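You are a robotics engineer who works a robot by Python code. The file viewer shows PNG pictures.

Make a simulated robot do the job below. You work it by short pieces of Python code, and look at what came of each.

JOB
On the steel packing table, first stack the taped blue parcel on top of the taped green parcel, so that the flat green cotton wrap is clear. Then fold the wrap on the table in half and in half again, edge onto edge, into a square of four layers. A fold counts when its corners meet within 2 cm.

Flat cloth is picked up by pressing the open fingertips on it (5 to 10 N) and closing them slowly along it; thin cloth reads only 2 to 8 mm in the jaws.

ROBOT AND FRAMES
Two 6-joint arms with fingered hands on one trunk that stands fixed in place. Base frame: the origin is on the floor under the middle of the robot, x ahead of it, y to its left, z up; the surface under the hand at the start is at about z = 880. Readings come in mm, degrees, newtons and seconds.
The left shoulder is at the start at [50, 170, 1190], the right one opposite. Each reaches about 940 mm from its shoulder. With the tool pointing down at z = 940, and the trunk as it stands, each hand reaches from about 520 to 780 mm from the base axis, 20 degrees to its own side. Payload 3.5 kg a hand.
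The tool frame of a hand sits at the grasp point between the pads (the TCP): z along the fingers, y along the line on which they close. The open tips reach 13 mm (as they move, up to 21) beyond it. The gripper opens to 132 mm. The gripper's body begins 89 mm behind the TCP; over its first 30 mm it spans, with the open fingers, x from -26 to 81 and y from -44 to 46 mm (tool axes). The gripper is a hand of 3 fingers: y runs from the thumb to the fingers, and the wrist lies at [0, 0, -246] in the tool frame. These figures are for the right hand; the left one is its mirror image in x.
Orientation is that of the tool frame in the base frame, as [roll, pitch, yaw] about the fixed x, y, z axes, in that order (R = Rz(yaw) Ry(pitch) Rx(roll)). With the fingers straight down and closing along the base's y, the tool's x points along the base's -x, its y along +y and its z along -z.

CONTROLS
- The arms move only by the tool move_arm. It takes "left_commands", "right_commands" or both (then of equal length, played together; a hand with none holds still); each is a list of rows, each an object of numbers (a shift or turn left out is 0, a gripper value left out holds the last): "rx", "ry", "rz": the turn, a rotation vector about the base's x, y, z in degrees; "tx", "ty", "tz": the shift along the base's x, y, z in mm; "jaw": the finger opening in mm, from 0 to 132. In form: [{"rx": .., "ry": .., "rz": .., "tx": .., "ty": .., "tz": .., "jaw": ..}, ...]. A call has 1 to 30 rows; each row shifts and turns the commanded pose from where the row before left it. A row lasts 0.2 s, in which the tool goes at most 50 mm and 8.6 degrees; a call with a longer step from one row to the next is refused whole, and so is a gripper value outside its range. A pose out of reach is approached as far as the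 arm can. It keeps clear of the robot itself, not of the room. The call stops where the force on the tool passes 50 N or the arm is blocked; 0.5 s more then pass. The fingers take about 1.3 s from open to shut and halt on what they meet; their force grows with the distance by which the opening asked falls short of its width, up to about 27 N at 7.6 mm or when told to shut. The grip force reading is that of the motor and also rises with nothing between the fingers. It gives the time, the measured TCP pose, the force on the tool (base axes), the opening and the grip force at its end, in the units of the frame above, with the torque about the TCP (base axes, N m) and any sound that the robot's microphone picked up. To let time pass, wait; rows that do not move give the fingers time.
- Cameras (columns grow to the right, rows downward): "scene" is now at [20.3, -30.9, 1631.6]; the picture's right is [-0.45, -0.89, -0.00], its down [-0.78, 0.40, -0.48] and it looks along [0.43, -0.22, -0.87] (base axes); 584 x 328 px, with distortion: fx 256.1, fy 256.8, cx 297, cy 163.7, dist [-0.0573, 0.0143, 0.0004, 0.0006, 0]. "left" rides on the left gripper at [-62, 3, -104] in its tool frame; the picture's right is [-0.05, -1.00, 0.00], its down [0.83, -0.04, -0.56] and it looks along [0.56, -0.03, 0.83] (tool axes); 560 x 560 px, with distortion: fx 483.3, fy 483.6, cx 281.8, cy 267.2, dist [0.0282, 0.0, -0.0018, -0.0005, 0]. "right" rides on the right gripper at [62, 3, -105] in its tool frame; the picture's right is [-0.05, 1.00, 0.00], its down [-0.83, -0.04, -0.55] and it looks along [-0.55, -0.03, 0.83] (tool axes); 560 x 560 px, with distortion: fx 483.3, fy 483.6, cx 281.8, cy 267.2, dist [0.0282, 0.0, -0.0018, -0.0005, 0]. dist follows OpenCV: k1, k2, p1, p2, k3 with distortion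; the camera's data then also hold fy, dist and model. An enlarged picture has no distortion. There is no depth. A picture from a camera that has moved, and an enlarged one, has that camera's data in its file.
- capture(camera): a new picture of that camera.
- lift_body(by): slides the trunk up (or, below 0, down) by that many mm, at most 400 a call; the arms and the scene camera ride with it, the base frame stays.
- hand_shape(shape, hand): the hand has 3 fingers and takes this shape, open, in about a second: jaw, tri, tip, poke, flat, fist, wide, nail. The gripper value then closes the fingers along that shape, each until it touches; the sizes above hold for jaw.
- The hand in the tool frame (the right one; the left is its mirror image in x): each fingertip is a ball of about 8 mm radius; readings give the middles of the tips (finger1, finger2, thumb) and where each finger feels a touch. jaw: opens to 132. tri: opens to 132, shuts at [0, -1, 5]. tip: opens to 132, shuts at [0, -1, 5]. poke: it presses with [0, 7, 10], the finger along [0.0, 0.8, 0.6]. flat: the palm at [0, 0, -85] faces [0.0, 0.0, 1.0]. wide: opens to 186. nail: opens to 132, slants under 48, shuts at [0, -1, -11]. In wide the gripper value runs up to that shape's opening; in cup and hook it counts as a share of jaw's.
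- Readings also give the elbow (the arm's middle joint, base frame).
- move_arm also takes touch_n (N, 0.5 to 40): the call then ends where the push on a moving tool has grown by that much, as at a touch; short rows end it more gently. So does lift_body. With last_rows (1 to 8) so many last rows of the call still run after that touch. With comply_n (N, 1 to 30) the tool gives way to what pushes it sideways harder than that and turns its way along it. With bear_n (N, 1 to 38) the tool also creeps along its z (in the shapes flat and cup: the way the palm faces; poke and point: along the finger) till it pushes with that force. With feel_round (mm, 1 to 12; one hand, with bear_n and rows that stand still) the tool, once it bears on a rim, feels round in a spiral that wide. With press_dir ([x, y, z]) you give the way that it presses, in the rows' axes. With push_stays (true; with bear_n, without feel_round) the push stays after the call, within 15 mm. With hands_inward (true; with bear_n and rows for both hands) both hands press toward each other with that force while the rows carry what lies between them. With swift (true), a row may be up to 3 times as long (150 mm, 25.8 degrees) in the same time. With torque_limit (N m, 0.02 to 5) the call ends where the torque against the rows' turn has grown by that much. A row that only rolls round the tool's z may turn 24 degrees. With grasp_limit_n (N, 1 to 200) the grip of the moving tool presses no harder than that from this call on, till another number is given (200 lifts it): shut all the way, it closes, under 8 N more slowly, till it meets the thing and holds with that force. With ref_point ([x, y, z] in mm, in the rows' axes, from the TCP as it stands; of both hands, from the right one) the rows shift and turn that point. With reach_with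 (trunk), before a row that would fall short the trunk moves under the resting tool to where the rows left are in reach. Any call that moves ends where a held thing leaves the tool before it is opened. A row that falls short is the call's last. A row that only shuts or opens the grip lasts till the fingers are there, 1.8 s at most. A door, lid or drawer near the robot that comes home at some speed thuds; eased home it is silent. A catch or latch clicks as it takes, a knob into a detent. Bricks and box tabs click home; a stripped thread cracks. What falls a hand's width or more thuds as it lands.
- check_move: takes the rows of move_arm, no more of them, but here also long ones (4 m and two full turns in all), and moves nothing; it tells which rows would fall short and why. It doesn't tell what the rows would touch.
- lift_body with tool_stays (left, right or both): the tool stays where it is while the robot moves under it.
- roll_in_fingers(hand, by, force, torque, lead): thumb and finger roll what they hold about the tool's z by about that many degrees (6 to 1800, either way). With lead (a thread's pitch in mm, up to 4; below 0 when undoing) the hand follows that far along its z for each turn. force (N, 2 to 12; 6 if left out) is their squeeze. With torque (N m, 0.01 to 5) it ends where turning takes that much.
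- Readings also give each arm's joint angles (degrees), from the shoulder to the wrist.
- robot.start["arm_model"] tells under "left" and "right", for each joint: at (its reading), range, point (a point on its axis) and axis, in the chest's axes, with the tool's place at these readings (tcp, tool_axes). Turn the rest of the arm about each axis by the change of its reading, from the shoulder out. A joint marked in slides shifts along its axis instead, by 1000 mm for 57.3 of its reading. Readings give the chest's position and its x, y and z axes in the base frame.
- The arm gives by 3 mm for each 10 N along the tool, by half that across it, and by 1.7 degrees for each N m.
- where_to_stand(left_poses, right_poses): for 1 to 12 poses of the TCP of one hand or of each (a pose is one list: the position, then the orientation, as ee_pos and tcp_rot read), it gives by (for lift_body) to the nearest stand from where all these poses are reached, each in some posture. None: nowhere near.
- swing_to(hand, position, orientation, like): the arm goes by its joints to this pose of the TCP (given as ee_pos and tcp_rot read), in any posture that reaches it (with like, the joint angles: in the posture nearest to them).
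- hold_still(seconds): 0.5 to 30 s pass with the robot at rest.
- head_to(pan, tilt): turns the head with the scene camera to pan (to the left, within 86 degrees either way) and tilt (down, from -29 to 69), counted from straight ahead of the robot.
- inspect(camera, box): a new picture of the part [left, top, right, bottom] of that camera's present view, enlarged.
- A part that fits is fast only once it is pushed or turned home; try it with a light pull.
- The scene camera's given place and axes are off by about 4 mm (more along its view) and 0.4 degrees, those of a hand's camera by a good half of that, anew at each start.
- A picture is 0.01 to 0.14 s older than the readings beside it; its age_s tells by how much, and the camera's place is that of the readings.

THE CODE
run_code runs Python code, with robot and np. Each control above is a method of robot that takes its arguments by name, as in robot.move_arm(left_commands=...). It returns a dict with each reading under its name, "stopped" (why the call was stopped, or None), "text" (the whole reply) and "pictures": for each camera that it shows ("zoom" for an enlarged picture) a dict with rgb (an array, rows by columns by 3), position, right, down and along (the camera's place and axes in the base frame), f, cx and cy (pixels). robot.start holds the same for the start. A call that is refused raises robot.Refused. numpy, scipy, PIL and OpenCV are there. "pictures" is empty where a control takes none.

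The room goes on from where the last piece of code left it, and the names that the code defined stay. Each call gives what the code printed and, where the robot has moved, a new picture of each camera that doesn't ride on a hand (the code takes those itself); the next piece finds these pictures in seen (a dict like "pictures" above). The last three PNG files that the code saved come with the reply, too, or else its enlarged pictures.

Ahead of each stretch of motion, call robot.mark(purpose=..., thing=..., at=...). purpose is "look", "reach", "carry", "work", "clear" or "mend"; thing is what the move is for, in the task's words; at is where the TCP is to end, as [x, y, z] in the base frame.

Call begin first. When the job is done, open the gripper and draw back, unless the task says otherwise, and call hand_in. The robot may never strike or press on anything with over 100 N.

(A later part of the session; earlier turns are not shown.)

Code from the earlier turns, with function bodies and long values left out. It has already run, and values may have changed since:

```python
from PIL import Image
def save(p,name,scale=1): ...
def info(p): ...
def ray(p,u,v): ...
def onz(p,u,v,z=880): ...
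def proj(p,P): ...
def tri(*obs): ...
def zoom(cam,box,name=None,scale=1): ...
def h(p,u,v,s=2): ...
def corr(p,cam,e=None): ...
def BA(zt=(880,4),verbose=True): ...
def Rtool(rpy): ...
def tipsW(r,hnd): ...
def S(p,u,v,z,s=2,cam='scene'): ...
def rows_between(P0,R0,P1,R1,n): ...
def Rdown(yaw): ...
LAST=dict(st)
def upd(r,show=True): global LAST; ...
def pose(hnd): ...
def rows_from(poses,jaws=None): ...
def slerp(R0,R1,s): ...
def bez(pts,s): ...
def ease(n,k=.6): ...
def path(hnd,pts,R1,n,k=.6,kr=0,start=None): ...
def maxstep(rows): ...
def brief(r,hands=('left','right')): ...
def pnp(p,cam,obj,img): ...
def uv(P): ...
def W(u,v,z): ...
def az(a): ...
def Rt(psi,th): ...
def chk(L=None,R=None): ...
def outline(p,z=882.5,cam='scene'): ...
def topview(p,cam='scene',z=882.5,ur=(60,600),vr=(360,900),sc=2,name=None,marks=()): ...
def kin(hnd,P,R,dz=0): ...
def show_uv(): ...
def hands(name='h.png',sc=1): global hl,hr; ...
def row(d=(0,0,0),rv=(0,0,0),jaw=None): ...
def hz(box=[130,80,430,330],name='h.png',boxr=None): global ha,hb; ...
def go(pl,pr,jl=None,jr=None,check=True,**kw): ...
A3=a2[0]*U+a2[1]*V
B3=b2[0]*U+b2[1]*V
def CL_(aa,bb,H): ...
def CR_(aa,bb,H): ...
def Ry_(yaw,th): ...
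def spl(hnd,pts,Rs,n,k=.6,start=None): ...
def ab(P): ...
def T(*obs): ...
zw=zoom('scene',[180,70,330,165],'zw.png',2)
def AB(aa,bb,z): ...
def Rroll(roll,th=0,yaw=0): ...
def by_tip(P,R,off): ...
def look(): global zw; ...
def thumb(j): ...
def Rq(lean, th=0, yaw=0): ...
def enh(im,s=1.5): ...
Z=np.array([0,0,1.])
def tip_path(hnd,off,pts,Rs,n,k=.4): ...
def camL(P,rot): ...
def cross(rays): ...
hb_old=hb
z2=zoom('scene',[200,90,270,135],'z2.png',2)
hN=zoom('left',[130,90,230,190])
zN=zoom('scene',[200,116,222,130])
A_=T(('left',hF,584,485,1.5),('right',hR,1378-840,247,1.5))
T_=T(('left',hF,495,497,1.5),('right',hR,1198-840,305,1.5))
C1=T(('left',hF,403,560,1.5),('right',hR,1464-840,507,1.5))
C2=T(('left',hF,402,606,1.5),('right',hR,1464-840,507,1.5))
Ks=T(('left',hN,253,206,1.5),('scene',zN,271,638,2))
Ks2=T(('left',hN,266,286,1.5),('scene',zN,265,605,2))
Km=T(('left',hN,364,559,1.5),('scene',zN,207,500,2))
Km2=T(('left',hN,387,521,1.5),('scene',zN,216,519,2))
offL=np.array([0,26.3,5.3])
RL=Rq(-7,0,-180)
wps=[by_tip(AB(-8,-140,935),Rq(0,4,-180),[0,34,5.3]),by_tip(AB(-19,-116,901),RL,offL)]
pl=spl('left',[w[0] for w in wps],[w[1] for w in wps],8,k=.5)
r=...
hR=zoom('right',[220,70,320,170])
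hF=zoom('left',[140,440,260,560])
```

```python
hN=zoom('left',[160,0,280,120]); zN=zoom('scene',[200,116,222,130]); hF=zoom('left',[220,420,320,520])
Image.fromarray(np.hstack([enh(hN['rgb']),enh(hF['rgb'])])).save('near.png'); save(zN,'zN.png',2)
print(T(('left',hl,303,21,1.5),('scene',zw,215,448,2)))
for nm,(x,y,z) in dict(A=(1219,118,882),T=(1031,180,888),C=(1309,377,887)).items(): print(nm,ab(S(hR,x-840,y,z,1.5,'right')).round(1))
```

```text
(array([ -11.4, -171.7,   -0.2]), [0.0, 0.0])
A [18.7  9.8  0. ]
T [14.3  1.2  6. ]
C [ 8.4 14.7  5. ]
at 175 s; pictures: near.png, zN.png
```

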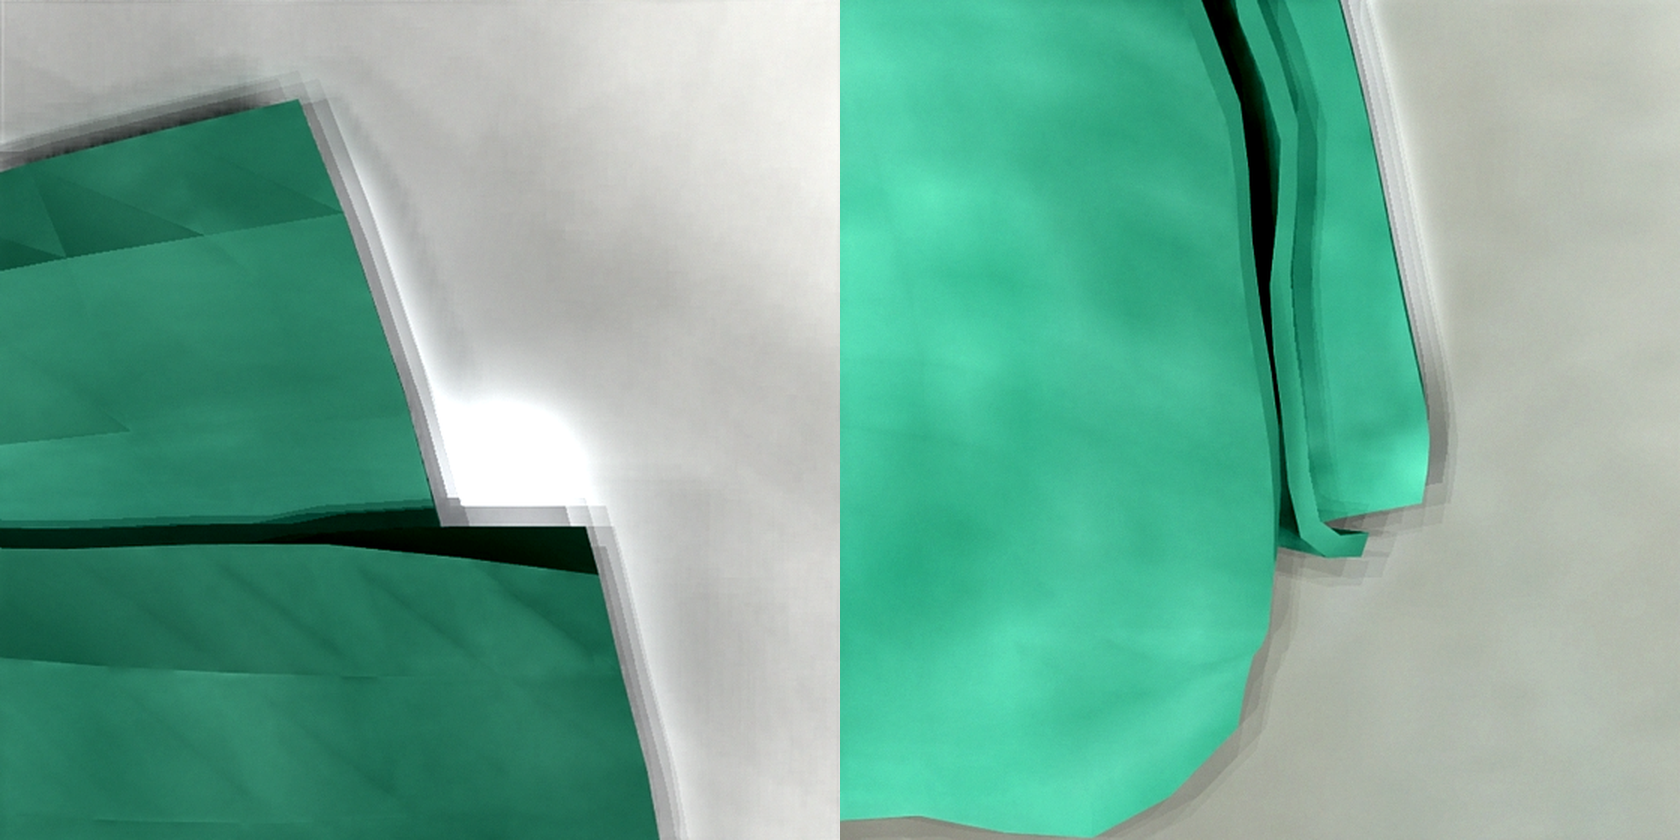

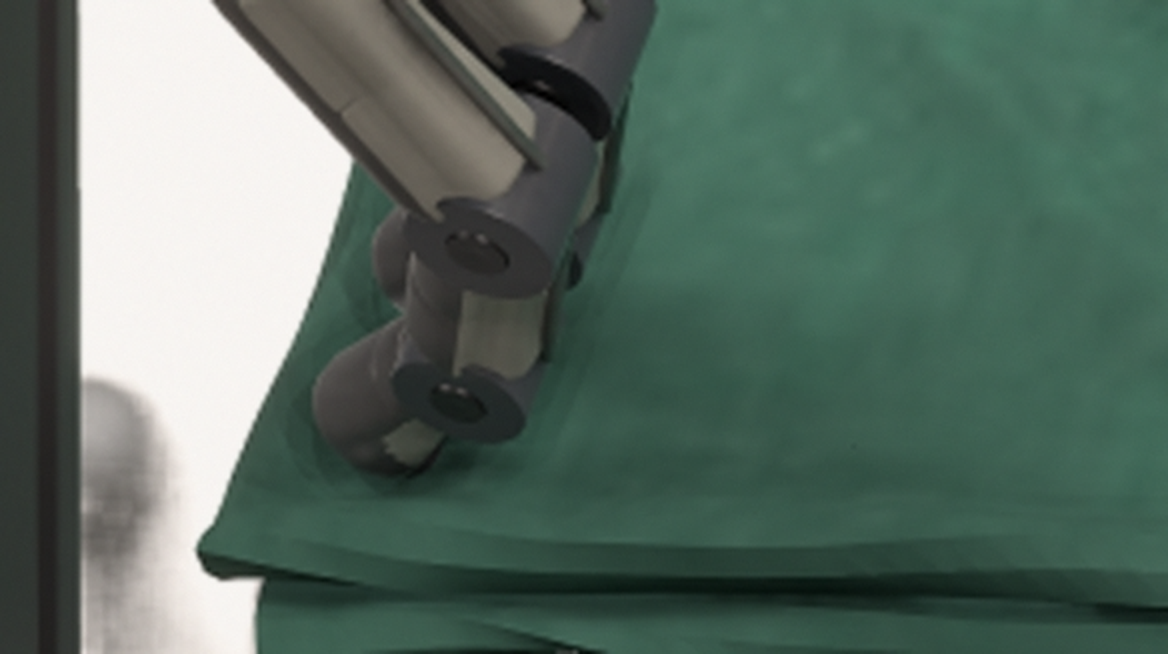

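```python
robot.mark(purpose='work',thing='green cotton wrap: draw the upper layers onto the lower corners',at=[float(x) for x in np.array(LAST['left_ee_pos'])+Z*4-B3*8])
dd=-A3*.25-B3*2.0
r=brief(robot.move_arm(left_commands=[row(Z*2.5),row(Z*2.0),row()]+[row(dd)]*4),('left',))
for h_ in('left',): print([ab(t).round(1) for t in tipsW(LAST,h_)], ab(LAST[h_+'_ee_pos']))
look()
hR=zoom('right',[200,50,300,150]); hN=zoom('left',[160,0,300,140])
Image.fromarray(np.hstack([enh(hN['rgb']),enh(hR['rgb'])])).save('far.png')
```

```text
t 177.0 stopped None
  left {'ee_pos': [703.2, 35.1, 904.8], 'tcp_rot': [-173.2, 0.0, -35.2], 'wrist_force': [0.7, -0.6, 0.0], 'moment': [0.02, 0.0, 0.0], 'opening': 36.4, 'finger_force': 0.0, 'fingertips': [[-12.2, 25.6, 5.0], [12.2, 27.4, 5.7], [-0.2, -26.9, 3.7]]}
   left_joint angles: [-14.1, 86.6, 0.0, 13.6, -6.5, -84.0, -110.7] | right_joint angles: [-4.7, 90.1, 0.0, 15.1, 8.9, -72.1, 24.6] | left joints allow a turn about the tool's z of: [60.0, -280.0]
[array([ -18.6, -147.4,   14.8]), array([ -20.2, -123. ,   13.9]), array([  33.4, -135.5,   22.3])] [   6.3 -135.3   22.8]
at 177 s; pictures: scene, h.png, zw.png, far.png
```

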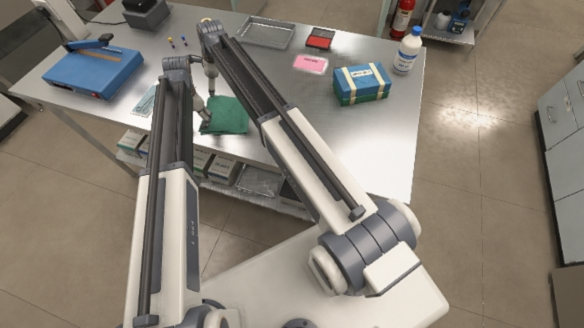

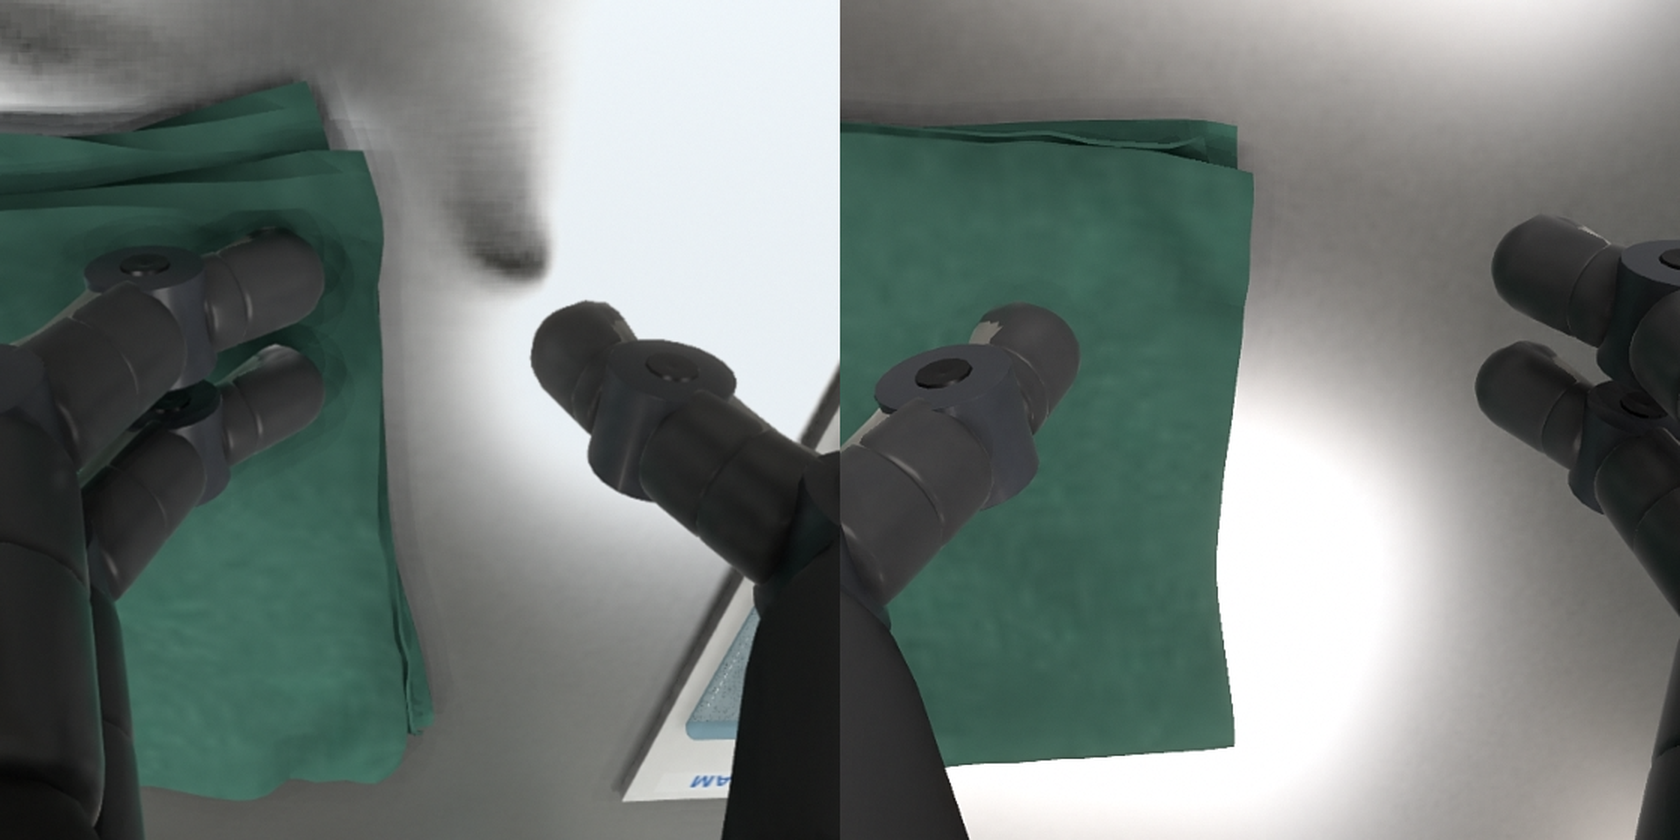

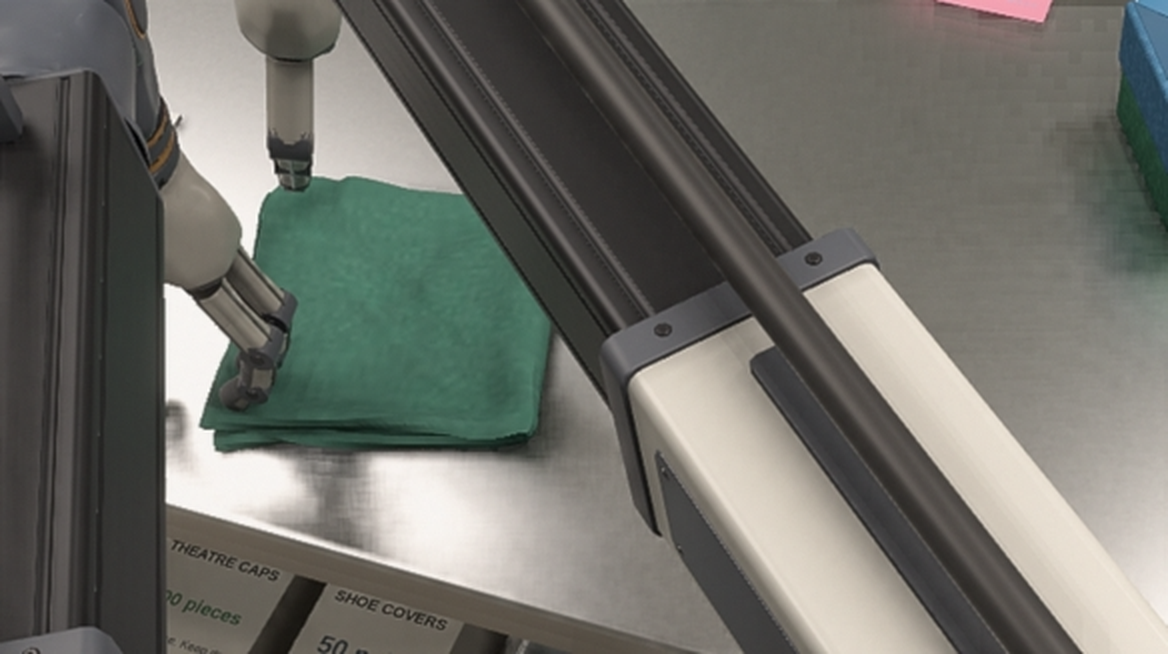

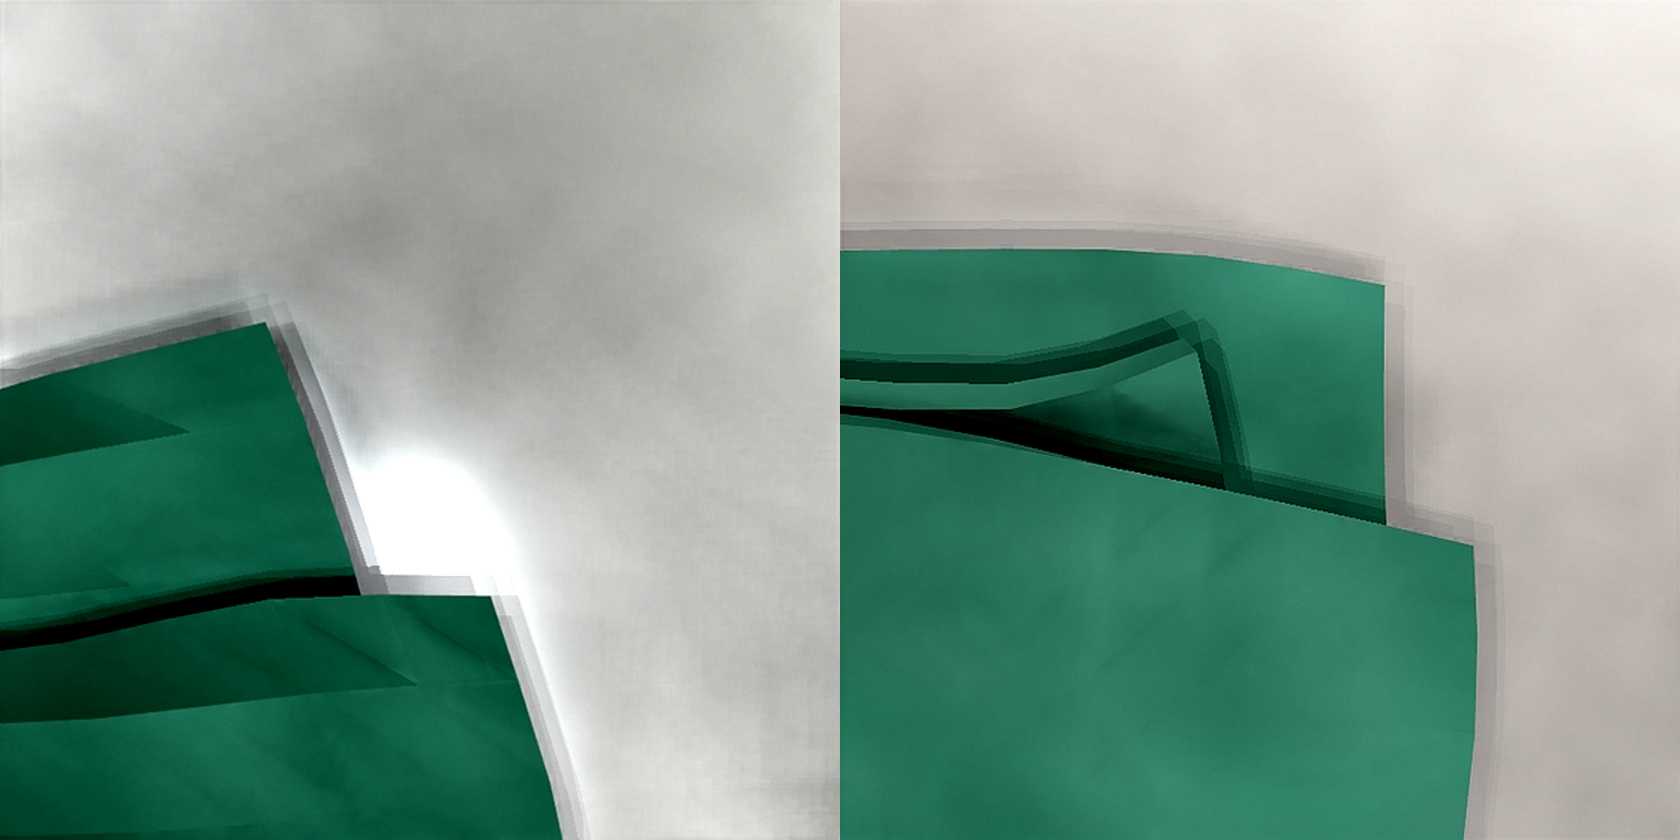

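```python
def far(name='far.png'):
    global hR,hN
    hR=zoom('right',[200,50,300,150]); hN=zoom('left',[160,20,300,160])
    Image.fromarray(np.hstack([enh(hN['rgb']),enh(hR['rgb'])])).save(name)
dd=-A3*.25-B3*1.6
r=brief(robot.move_arm(left_commands=[row(-Z*2.0),row()]+[row(dd)]*4),('left',))
for h_ in('left',): print([ab(t).round(1) for t in tipsW(LAST,h_)], ab(LAST[h_+'_ee_pos']))
look(); far()
```

```text
t 178.5 stopped None
  left {'ee_pos': [698.9, 36.4, 902.3], 'tcp_rot': [-173.2, 0.0, -35.2], 'wrist_force': [0.8, 0.1, -0.4], 'moment': [-0.02, 0.03, -0.02], 'opening': 36.3, 'finger_force': 0.0, 'fingertips': [[-12.2, 25.6, 5.0], [11.6, 26.3, 6.1], [-0.2, -26.9, 3.7]]}
   left_joint angles: [-14.0, 86.3, 0.0, 13.2, -6.5, -83.8, -110.7] | right_joint angles: [-4.7, 90.1, 0.0, 15.1, 8.9, -72.1, 24.6] | left joints allow a turn about the tool's z of: [60.0, -280.0]
[array([ -20. , -151.7,   12.3]), array([ -20.5, -127.9,   11.1]), array([  32. , -139.8,   19.8])] [   4.9 -139.5   20.3]
at 179 s; pictures: scene, h.png, zw.png, far.png
```

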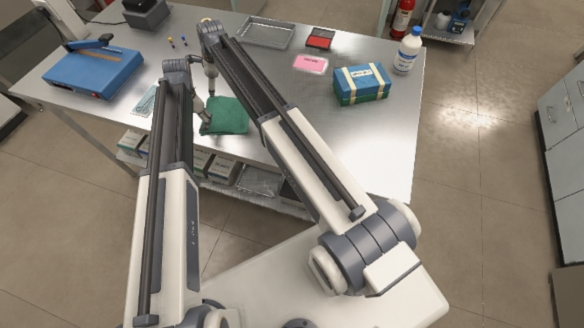

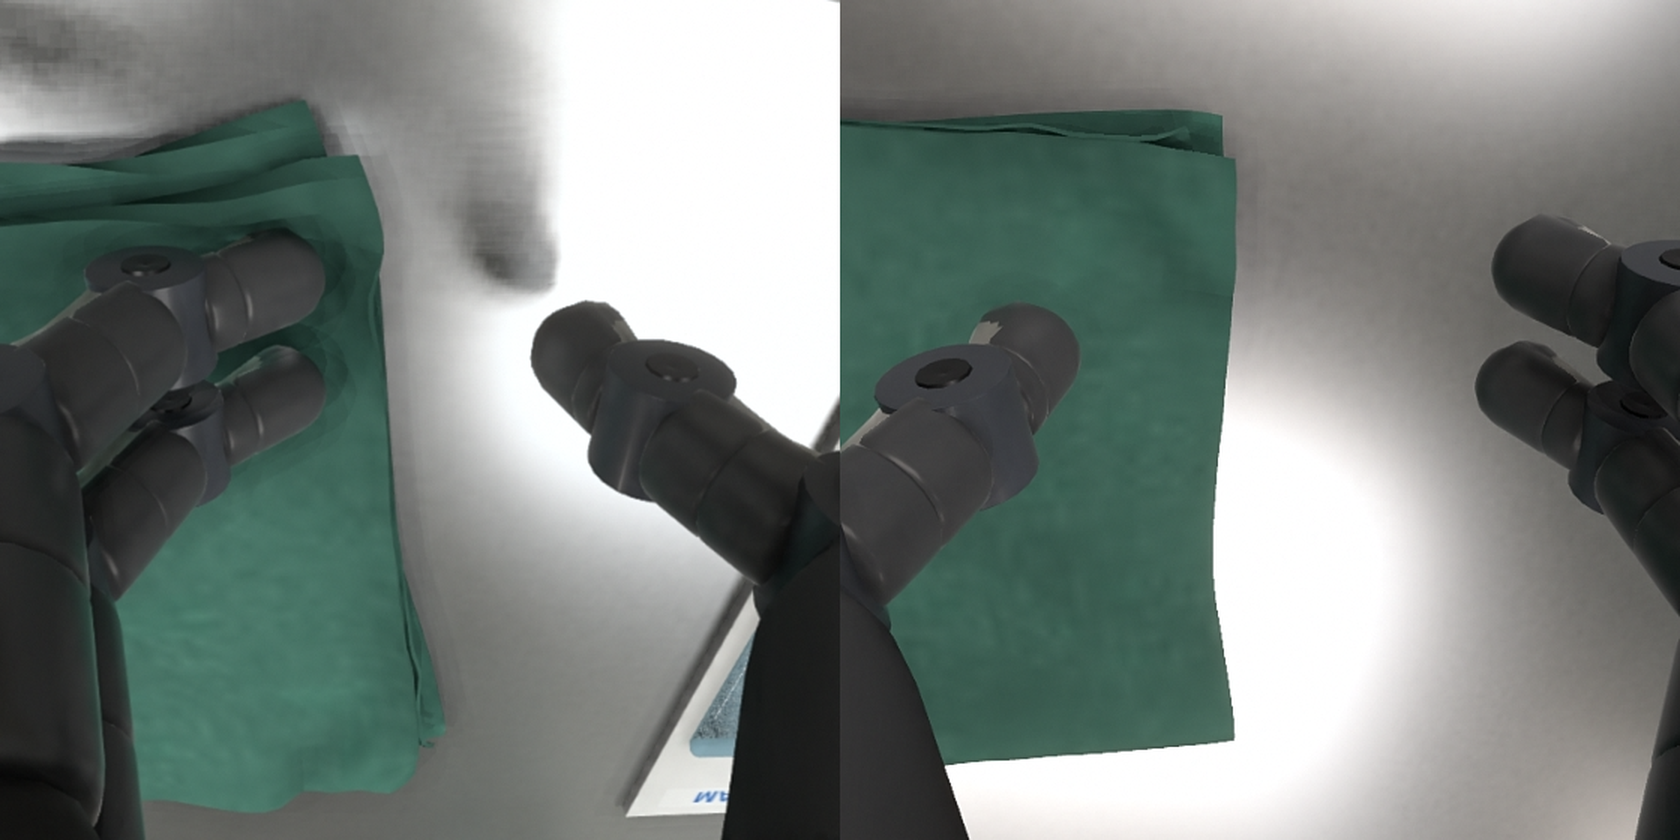

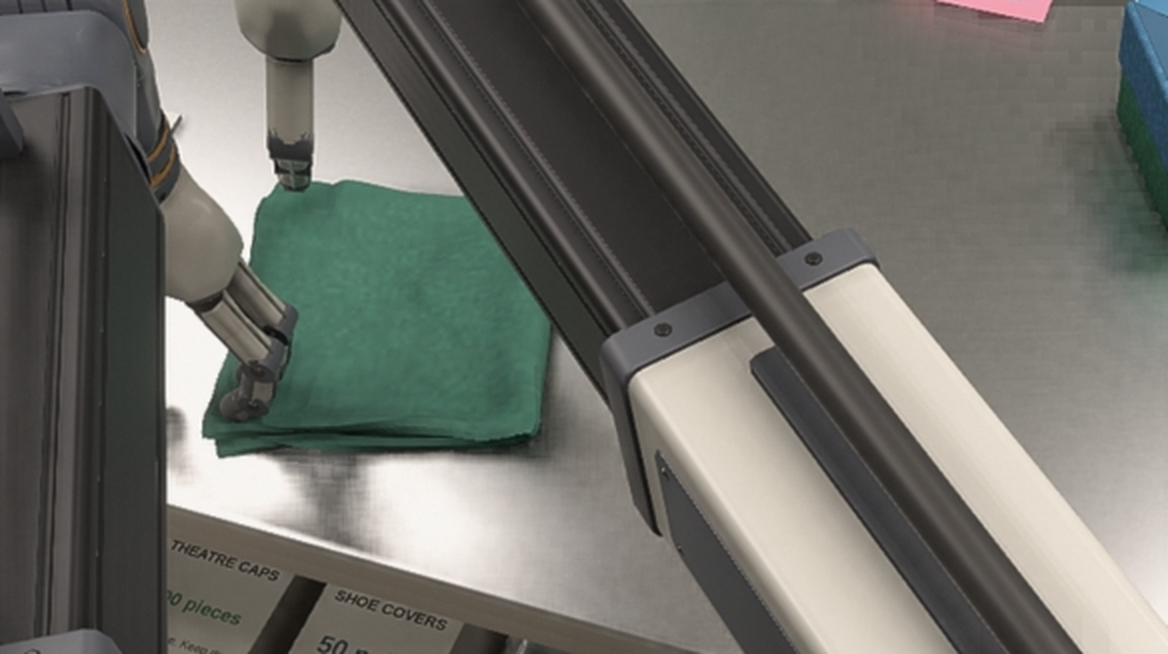

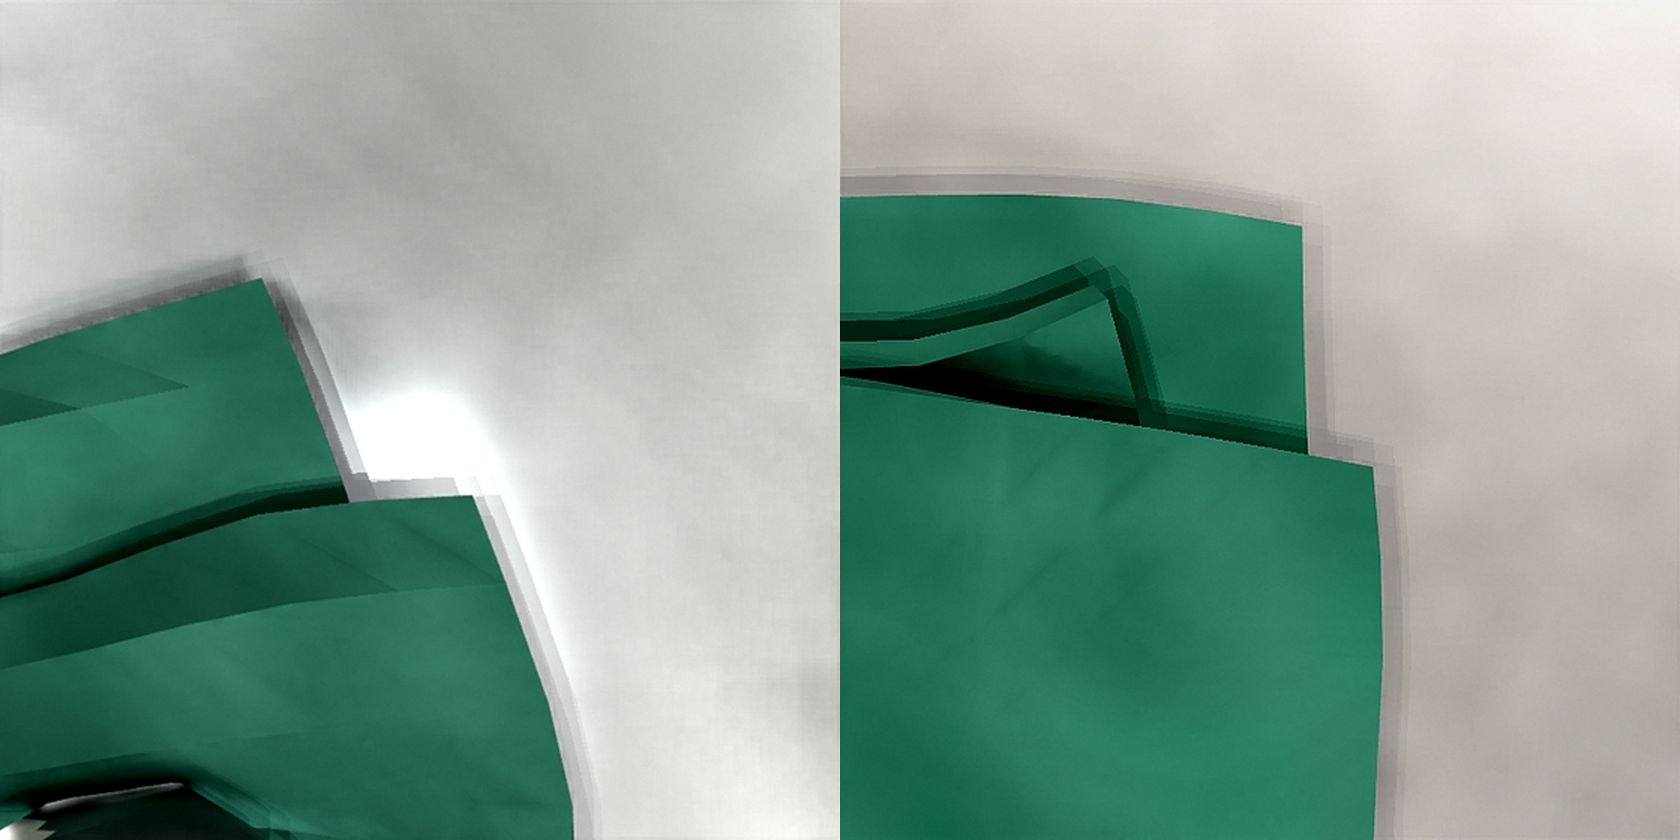

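```python
hF=zoom('left',[230,430,330,530]); Image.fromarray(enh(hF['rgb'])).save('hF.png')
for nm,(x,y,z) in dict(A=(1302,227,882),T=(1106,287,888),C=(1373,467,887),Ae=(1307,440,882),As=(1150,203,882)).items(): print(nm,ab(S(hR,x-840,y,z,1.5,'right')).round(1))
print(ab(S(hl,445,735,882,1.5,'left')).round(1))
offT=np.array(LAST['right_fingertips'][2]); print(offT)
for ln,th,jw in [(-28,10,22),(-32,12,22),(-30,14,14)]:
    o=np.array([0,-(jw/2+9),4]); R_=Rq(ln,th,-75); P_,_=by_tip(AB(20,3,891),R_,o)
    print(kin('right',P_,R_),ab(P_-246*R_[:,2]).round(),[ab(P_+R_@np.array(q)).round() for q in ([12,jw/2+8,5],[-12,jw/2+8,5],[0,-(jw/2+25),-7])])
P_,R_=pose('left'); print(ab(P_-246*R_[:,2]).round())
```

```text
A [20.6  5.8  0. ]
T [16.1 -2.9  6. ]
C [11.   9.7  5. ]
Ae [11.8  7.4  0. ]
As [20.3 -0.9  0. ]
[19.8  0.9  0. ]
[ -0.1 -44.4   3.9]
(695, 58) [-93. -21. 232.] [array([37., 37., 24.]), array([16., 43., 14.]), array([ 13., -14.,  14.])]
(680, 54) [-107.  -30.  223.] [array([35., 37., 26.]), array([15., 43., 15.]), array([ 12., -14.,  13.])]
(676, 53) [-100.  -42.  224.] [array([34., 29., 24.]), array([13., 35., 13.]), array([ 13., -15.,  13.])]
[ -24. -139.  265.]
at 179 s; pictures: hF.png
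```

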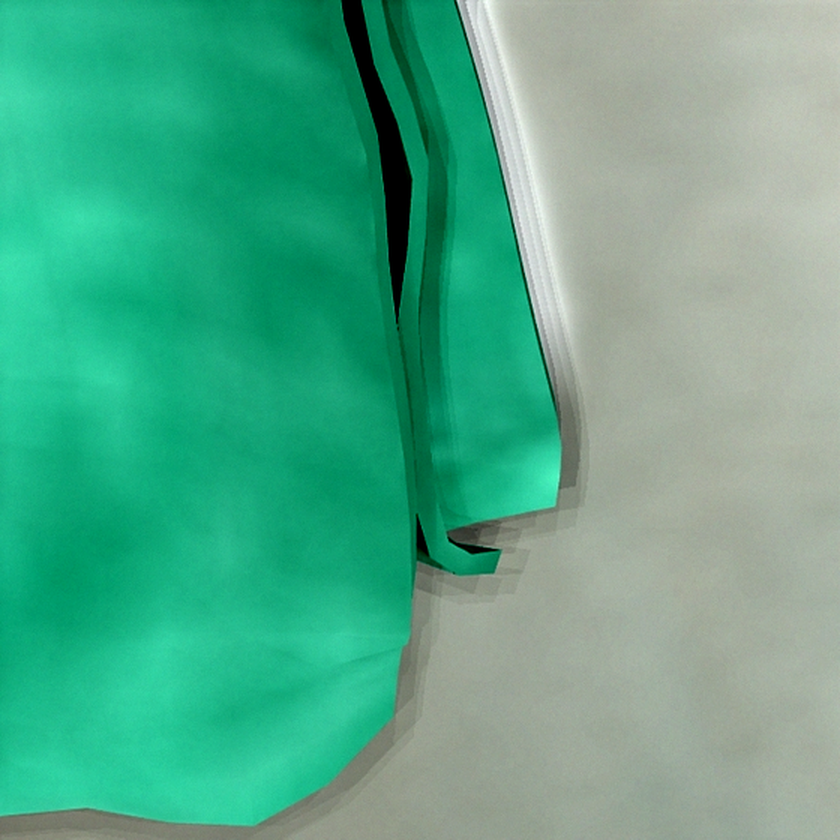

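```python
off2=np.array([-12,21,5.]); R_=Rq(-40,3,-90)
P_,_=by_tip(AB(19,4,903),R_,off2)
pr=path('right',[AB(15,-8,950),P_],R_,7,k=.5,kr=.3)
print([kin('right',*p) for p in pr])
robot.mark(purpose='reach',thing='green cotton wrap: hold the lower corner',at=[float(x) for x in by_tip(AB(18.5,3.5,890),R_,off2)[0]])
r=go(None,pr,None,[58,46,36,26,None,None,None])
for h_ in('right',): print([ab(t).round(1) for t in tipsW(LAST,h_)], ab(LAST[h_+'_ee_pos']))
look()
hR=zoom('right',[270,190,450,370]); hF=zoom('left',[220,410,360,550])
Image.fromarray(np.hstack([enh(hF['rgb']),enh(hR['rgb'])])).save('far.png')
```

```text
[(686, 72), (684, 71), (682, 69), (679, 67), (675, 64), (671, 62), (668, 60), (665, 58)]
[(np.float64(12.42628076972624), np.float64(4.613092787815815))]
t 180.4 stopped None
  left {'ee_pos': [699.0, 36.3, 902.3], 'tcp_rot': [-173.2, 0.1, -35.2], 'wrist_force': [-0.2, -0.1, 0.2], 'moment': [-0.03, 0.03, -0.01], 'opening': 36.3, 'finger_force': 0.0, 'fingertips': [[-12.2, 25.6, 5.0], [11.6, 26.3, 6.1], [-0.2, -26.9, 3.7]]}
  right {'ee_pos': [808.8, -18.4, 912.9], 'tcp_rot': [176.9, -39.6, 54.9], 'wrist_force': [-0.6, -0.3, 0.8], 'moment': [-0.01, -0.01, 0.03], 'opening': 25.6, 'finger_force': 0.0, 'fingertips': [[11.7, 20.9, 5.1], [-11.5, 21.4, 4.5], [0.5, -19.3, 4.0]]}
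   left_joint angles: [-14.0, 86.3, 0.0, 13.2, -6.5, -83.8, -110.7] | right_joint angles: [-2.8, 82.6, 0.0, 13.9, 33.5, -58.0, 27.1] | right joints allow a turn about the tool's z of: [140.0, -200.0]
left [515.8 473.1 902.3] tips [array([489.4, 465.1, 894.3]), array([492.6, 488.7, 893.1]), array([542.6, 468.5, 901.8])]
right [553.8 589.8 912.9] tips [array([568.6, 608.8, 917.3]), array([550.7, 612.2, 903. ]), array([554.2, 570.4, 909.3])]
[array([35.3,  2.9, 35.3]), array([17. ,  3.5, 21. ]), array([ 27.2, -37.3,  27.3])] [ 23.7 -18.2  30.9]
at 180 s; pictures: scene, h.png, zw.png, far.png
```

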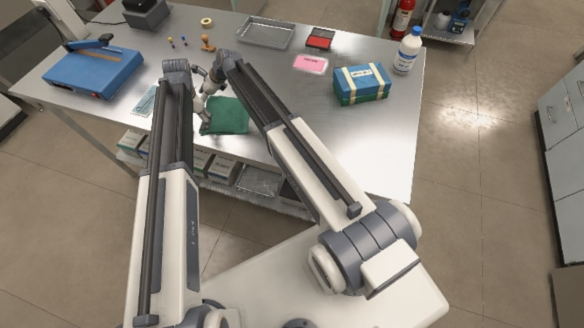

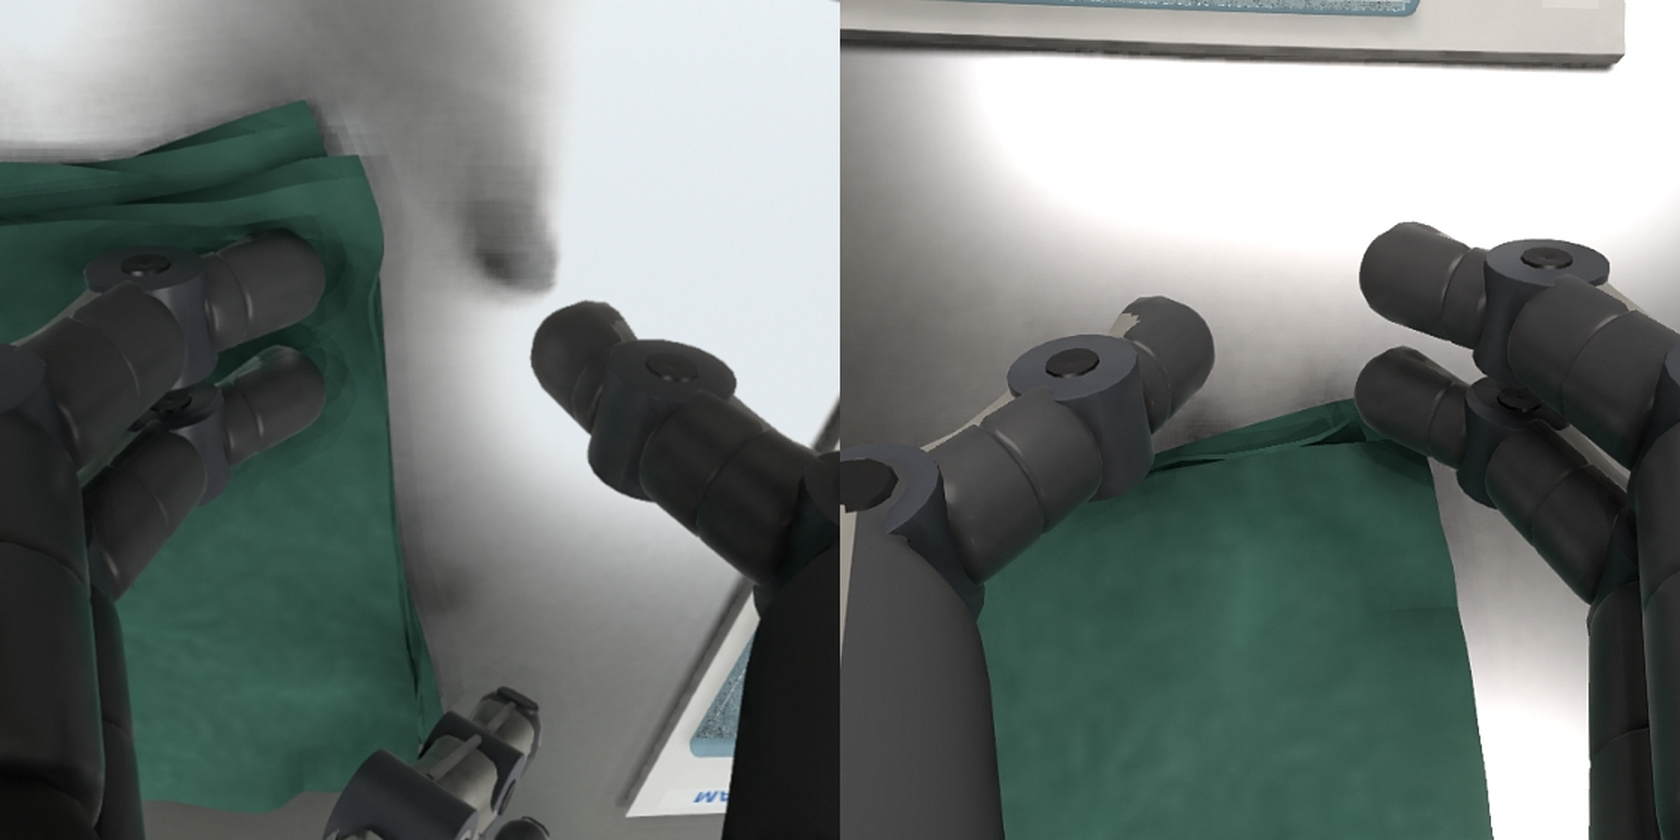

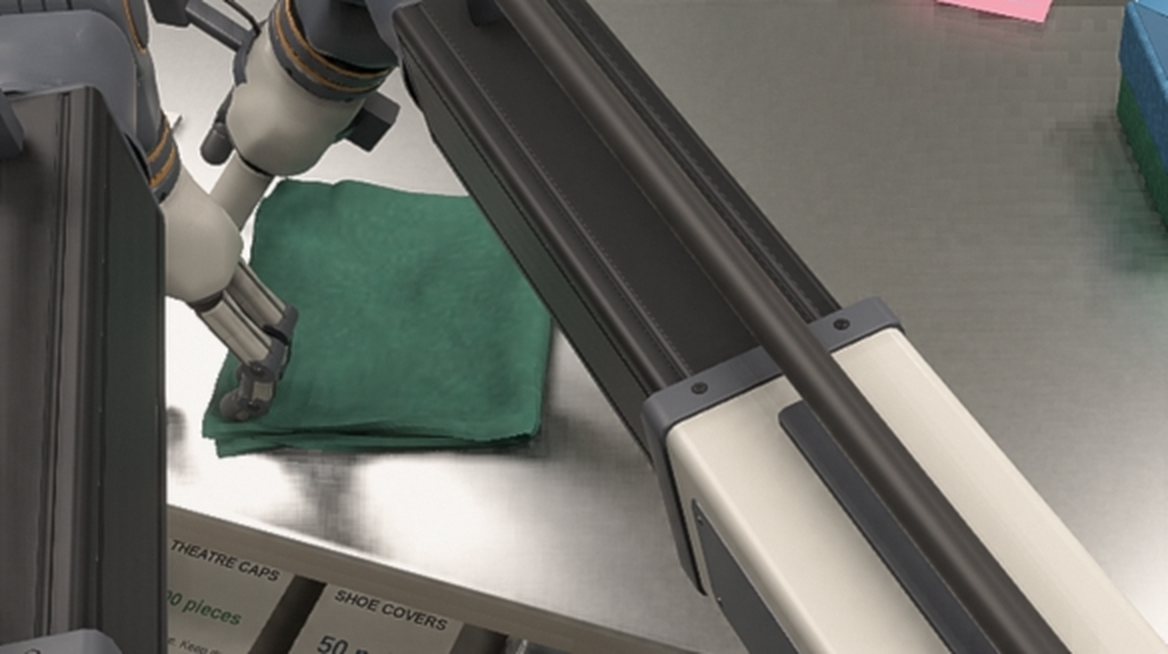

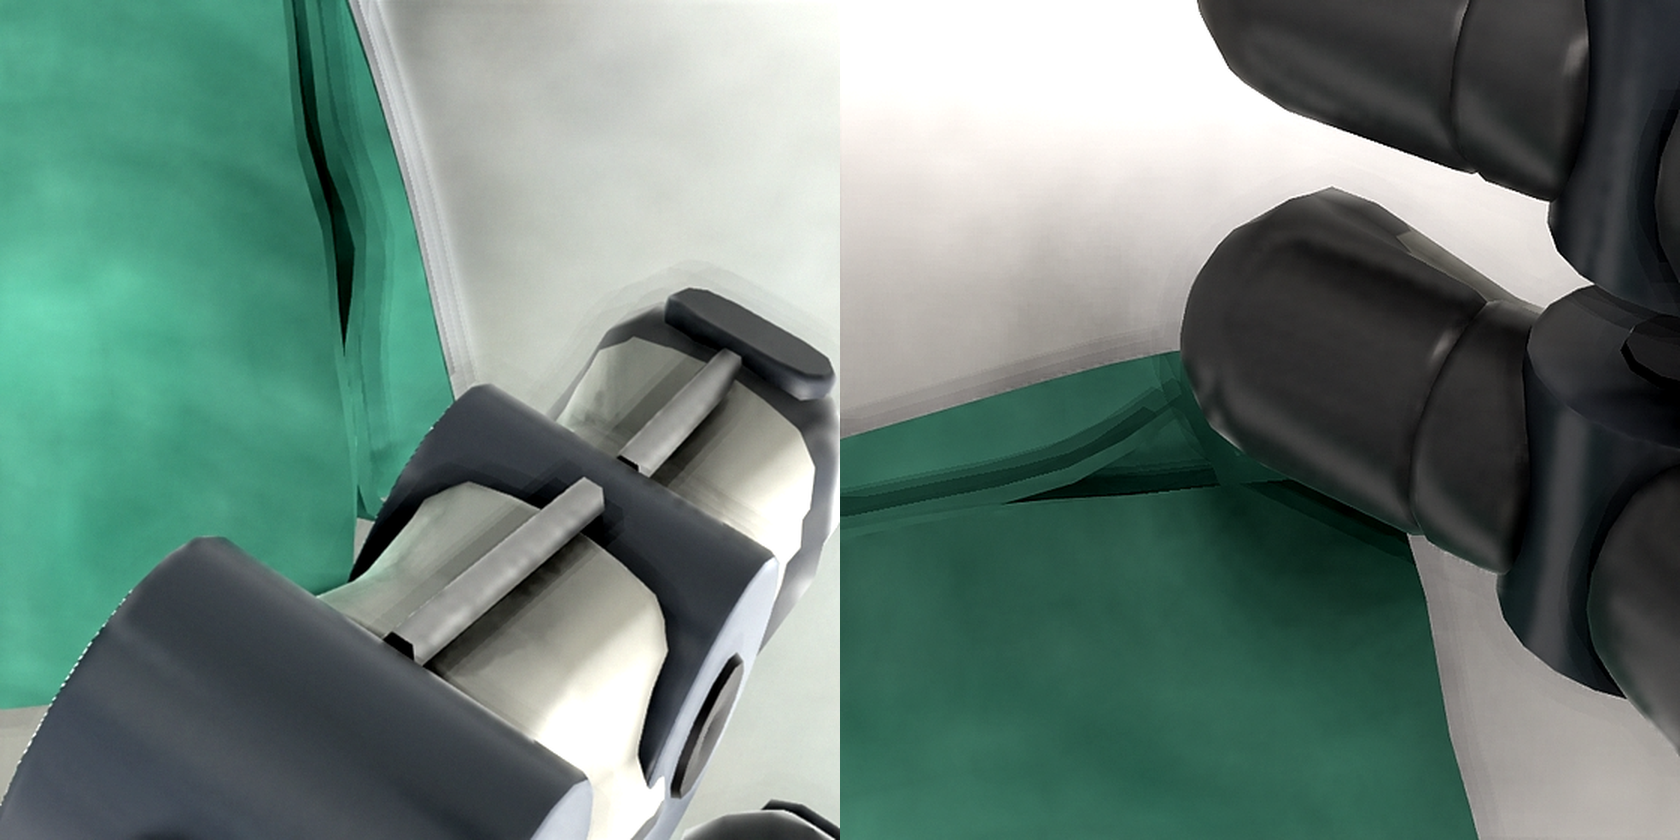

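```python
for nm,(x,y,z) in dict(edge1=(1178,351,882),edge2=(1050,377,882),T=(1170,408,888),Cfar=(1410,540,887),Cside=(1290,481,888)).items(): print(nm,ab(S(hR,x-840,y,z,1.5,'right')).round(1))
tp=tipsW(LAST,'right')[1]; print('tip px',(proj(corr(hR,'right'),tp)*1.5+[840,0]).round())
# ball centre from its outline: tangent at left x=1181,y=340 ; top (1330,190)
print('ball centre from outline',ab(S(hR,1300-840,325,903,1.5,'right')).round(1))
```

```text
edge1 [21. -2.  0.]
edge2 [ 19.9 -10.7   0. ]
T [16.8 -3.6  6. ]
Cfar [ 7.4 11.2  5. ]
Cside [11.6  3.7  6. ]
tip px [1325.  374.]
ball centre from outline [20.   2.3 21. ]
at 180 s; pictures: none, as the robot has not moved
```

```python
r=brief(robot.move_arm(right_commands=[row(-Z*5-B3*.5),row(-Z*3-B3*.5),row(),row(),row(),row()],bear_n=4,press_dir=[0,0,-1],push_stays=True),('right',))
print([ab(t).round(1) for t in tipsW(LAST,'right')])
hR0=zoom('right',[250,190,450,390])
robot.mark(purpose='work',thing='green cotton wrap: draw the upper layers onto the lower corners',at=[float(x) for x in np.array(LAST['left_ee_pos'])-B3*7])
dd=-A3*.25-B3*1.75
r=brief(robot.move_arm(left_commands=[row(dd)]*4))
for h_ in('left','right'): print([ab(t).round(1) for t in tipsW(LAST,h_)], ab(LAST[h_+'_ee_pos']))
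look()
hR=zoom('right',[250,190,450,390])
Image.fromarray(np.hstack([enh(hR0['rgb']),enh(hR['rgb'])])).save('far.png')
```

```text
t 181.9 stopped None
  right {'ee_pos': [808.9, -16.7, 899.7], 'tcp_rot': [176.6, -39.6, 55.2], 'wrist_force': [1.6, 0.7, 4.7], 'moment': [-0.09, -0.04, 0.02], 'opening': 26.0, 'finger_force': 0.1, 'fingertips': [[11.7, 20.9, 5.1], [-11.5, 21.4, 4.5], [-0.1, -20.8, 3.8]]}
   left_mean force: [0.04, -0.17, 0.34] | left_joint angles: [-14.0, 86.3, 0.0, 13.3, -6.5, -83.8, -110.7] | right_mean force: [0.51, 0.22, 2.64] | right_still pressing with: 4 | right_touch: [-, [-16.3, 20.0, 14.2], -] | right_joint angles: [-2.9, 81.4, 0.0, 14.0, 33.9, -56.8, 26.2] | right joints allow a turn about the tool's z of: [140.0, -190.0]
[array([36.8,  2. , 22.2]), array([18.5,  2.6,  7.9]), array([ 28.1, -39.6,  13.8])]
t 183.1 stopped None
  left {'ee_pos': [692.2, 40.5, 901.2], 'tcp_rot': [-173.2, 0.0, -35.2], 'wrist_force': [0.3, -0.4, -0.2], 'moment': [-0.01, 0.02, 0.04], 'opening': 36.3, 'finger_force': 0.0, 'fingertips': [[-12.2, 25.6, 5.0], [11.6, 26.3, 6.1], [-0.2, -26.9, 3.7]]}
  right {'ee_pos': [809.0, -17.1, 899.5], 'tcp_rot': [176.5, -39.6, 55.2], 'wrist_force': [1.1, -1.1, 4.1], 'moment': [-0.1, -0.07, 0.0], 'opening': 24.9, 'finger_force': 0.1, 'fingertips': [[11.7, 20.9, 5.1], [-11.5, 21.4, 4.5], [-0.1, -20.8, 3.8]]}
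   left_joint angles: [-13.8, 86.3, 0.0, 12.8, -6.5, -83.8, -110.9] | right_still pressing with: 4 | right_touch: [-, [-16.5, 19.9, 15.5], -] | right_joint angles: [-2.9, 81.5, 0.0, 14.0, 33.8, -56.8, 26.3] | left joints allow a turn about the tool's z of: [60.0, -280.0]
[array([ -20.5, -159.5,   11.2]), array([ -21. , -135.7,   10. ]), array([  31.5, -147.6,   18.7])] [   4.3 -147.4   19.2]
[array([36.5,  2.3, 22. ]), array([18.2,  2.9,  7.7]), array([ 27.8, -39.3,  13.5])] [ 24.9 -18.8  17.5]
at 183 s; pictures: scene, h.png, zw.png, far.png
```

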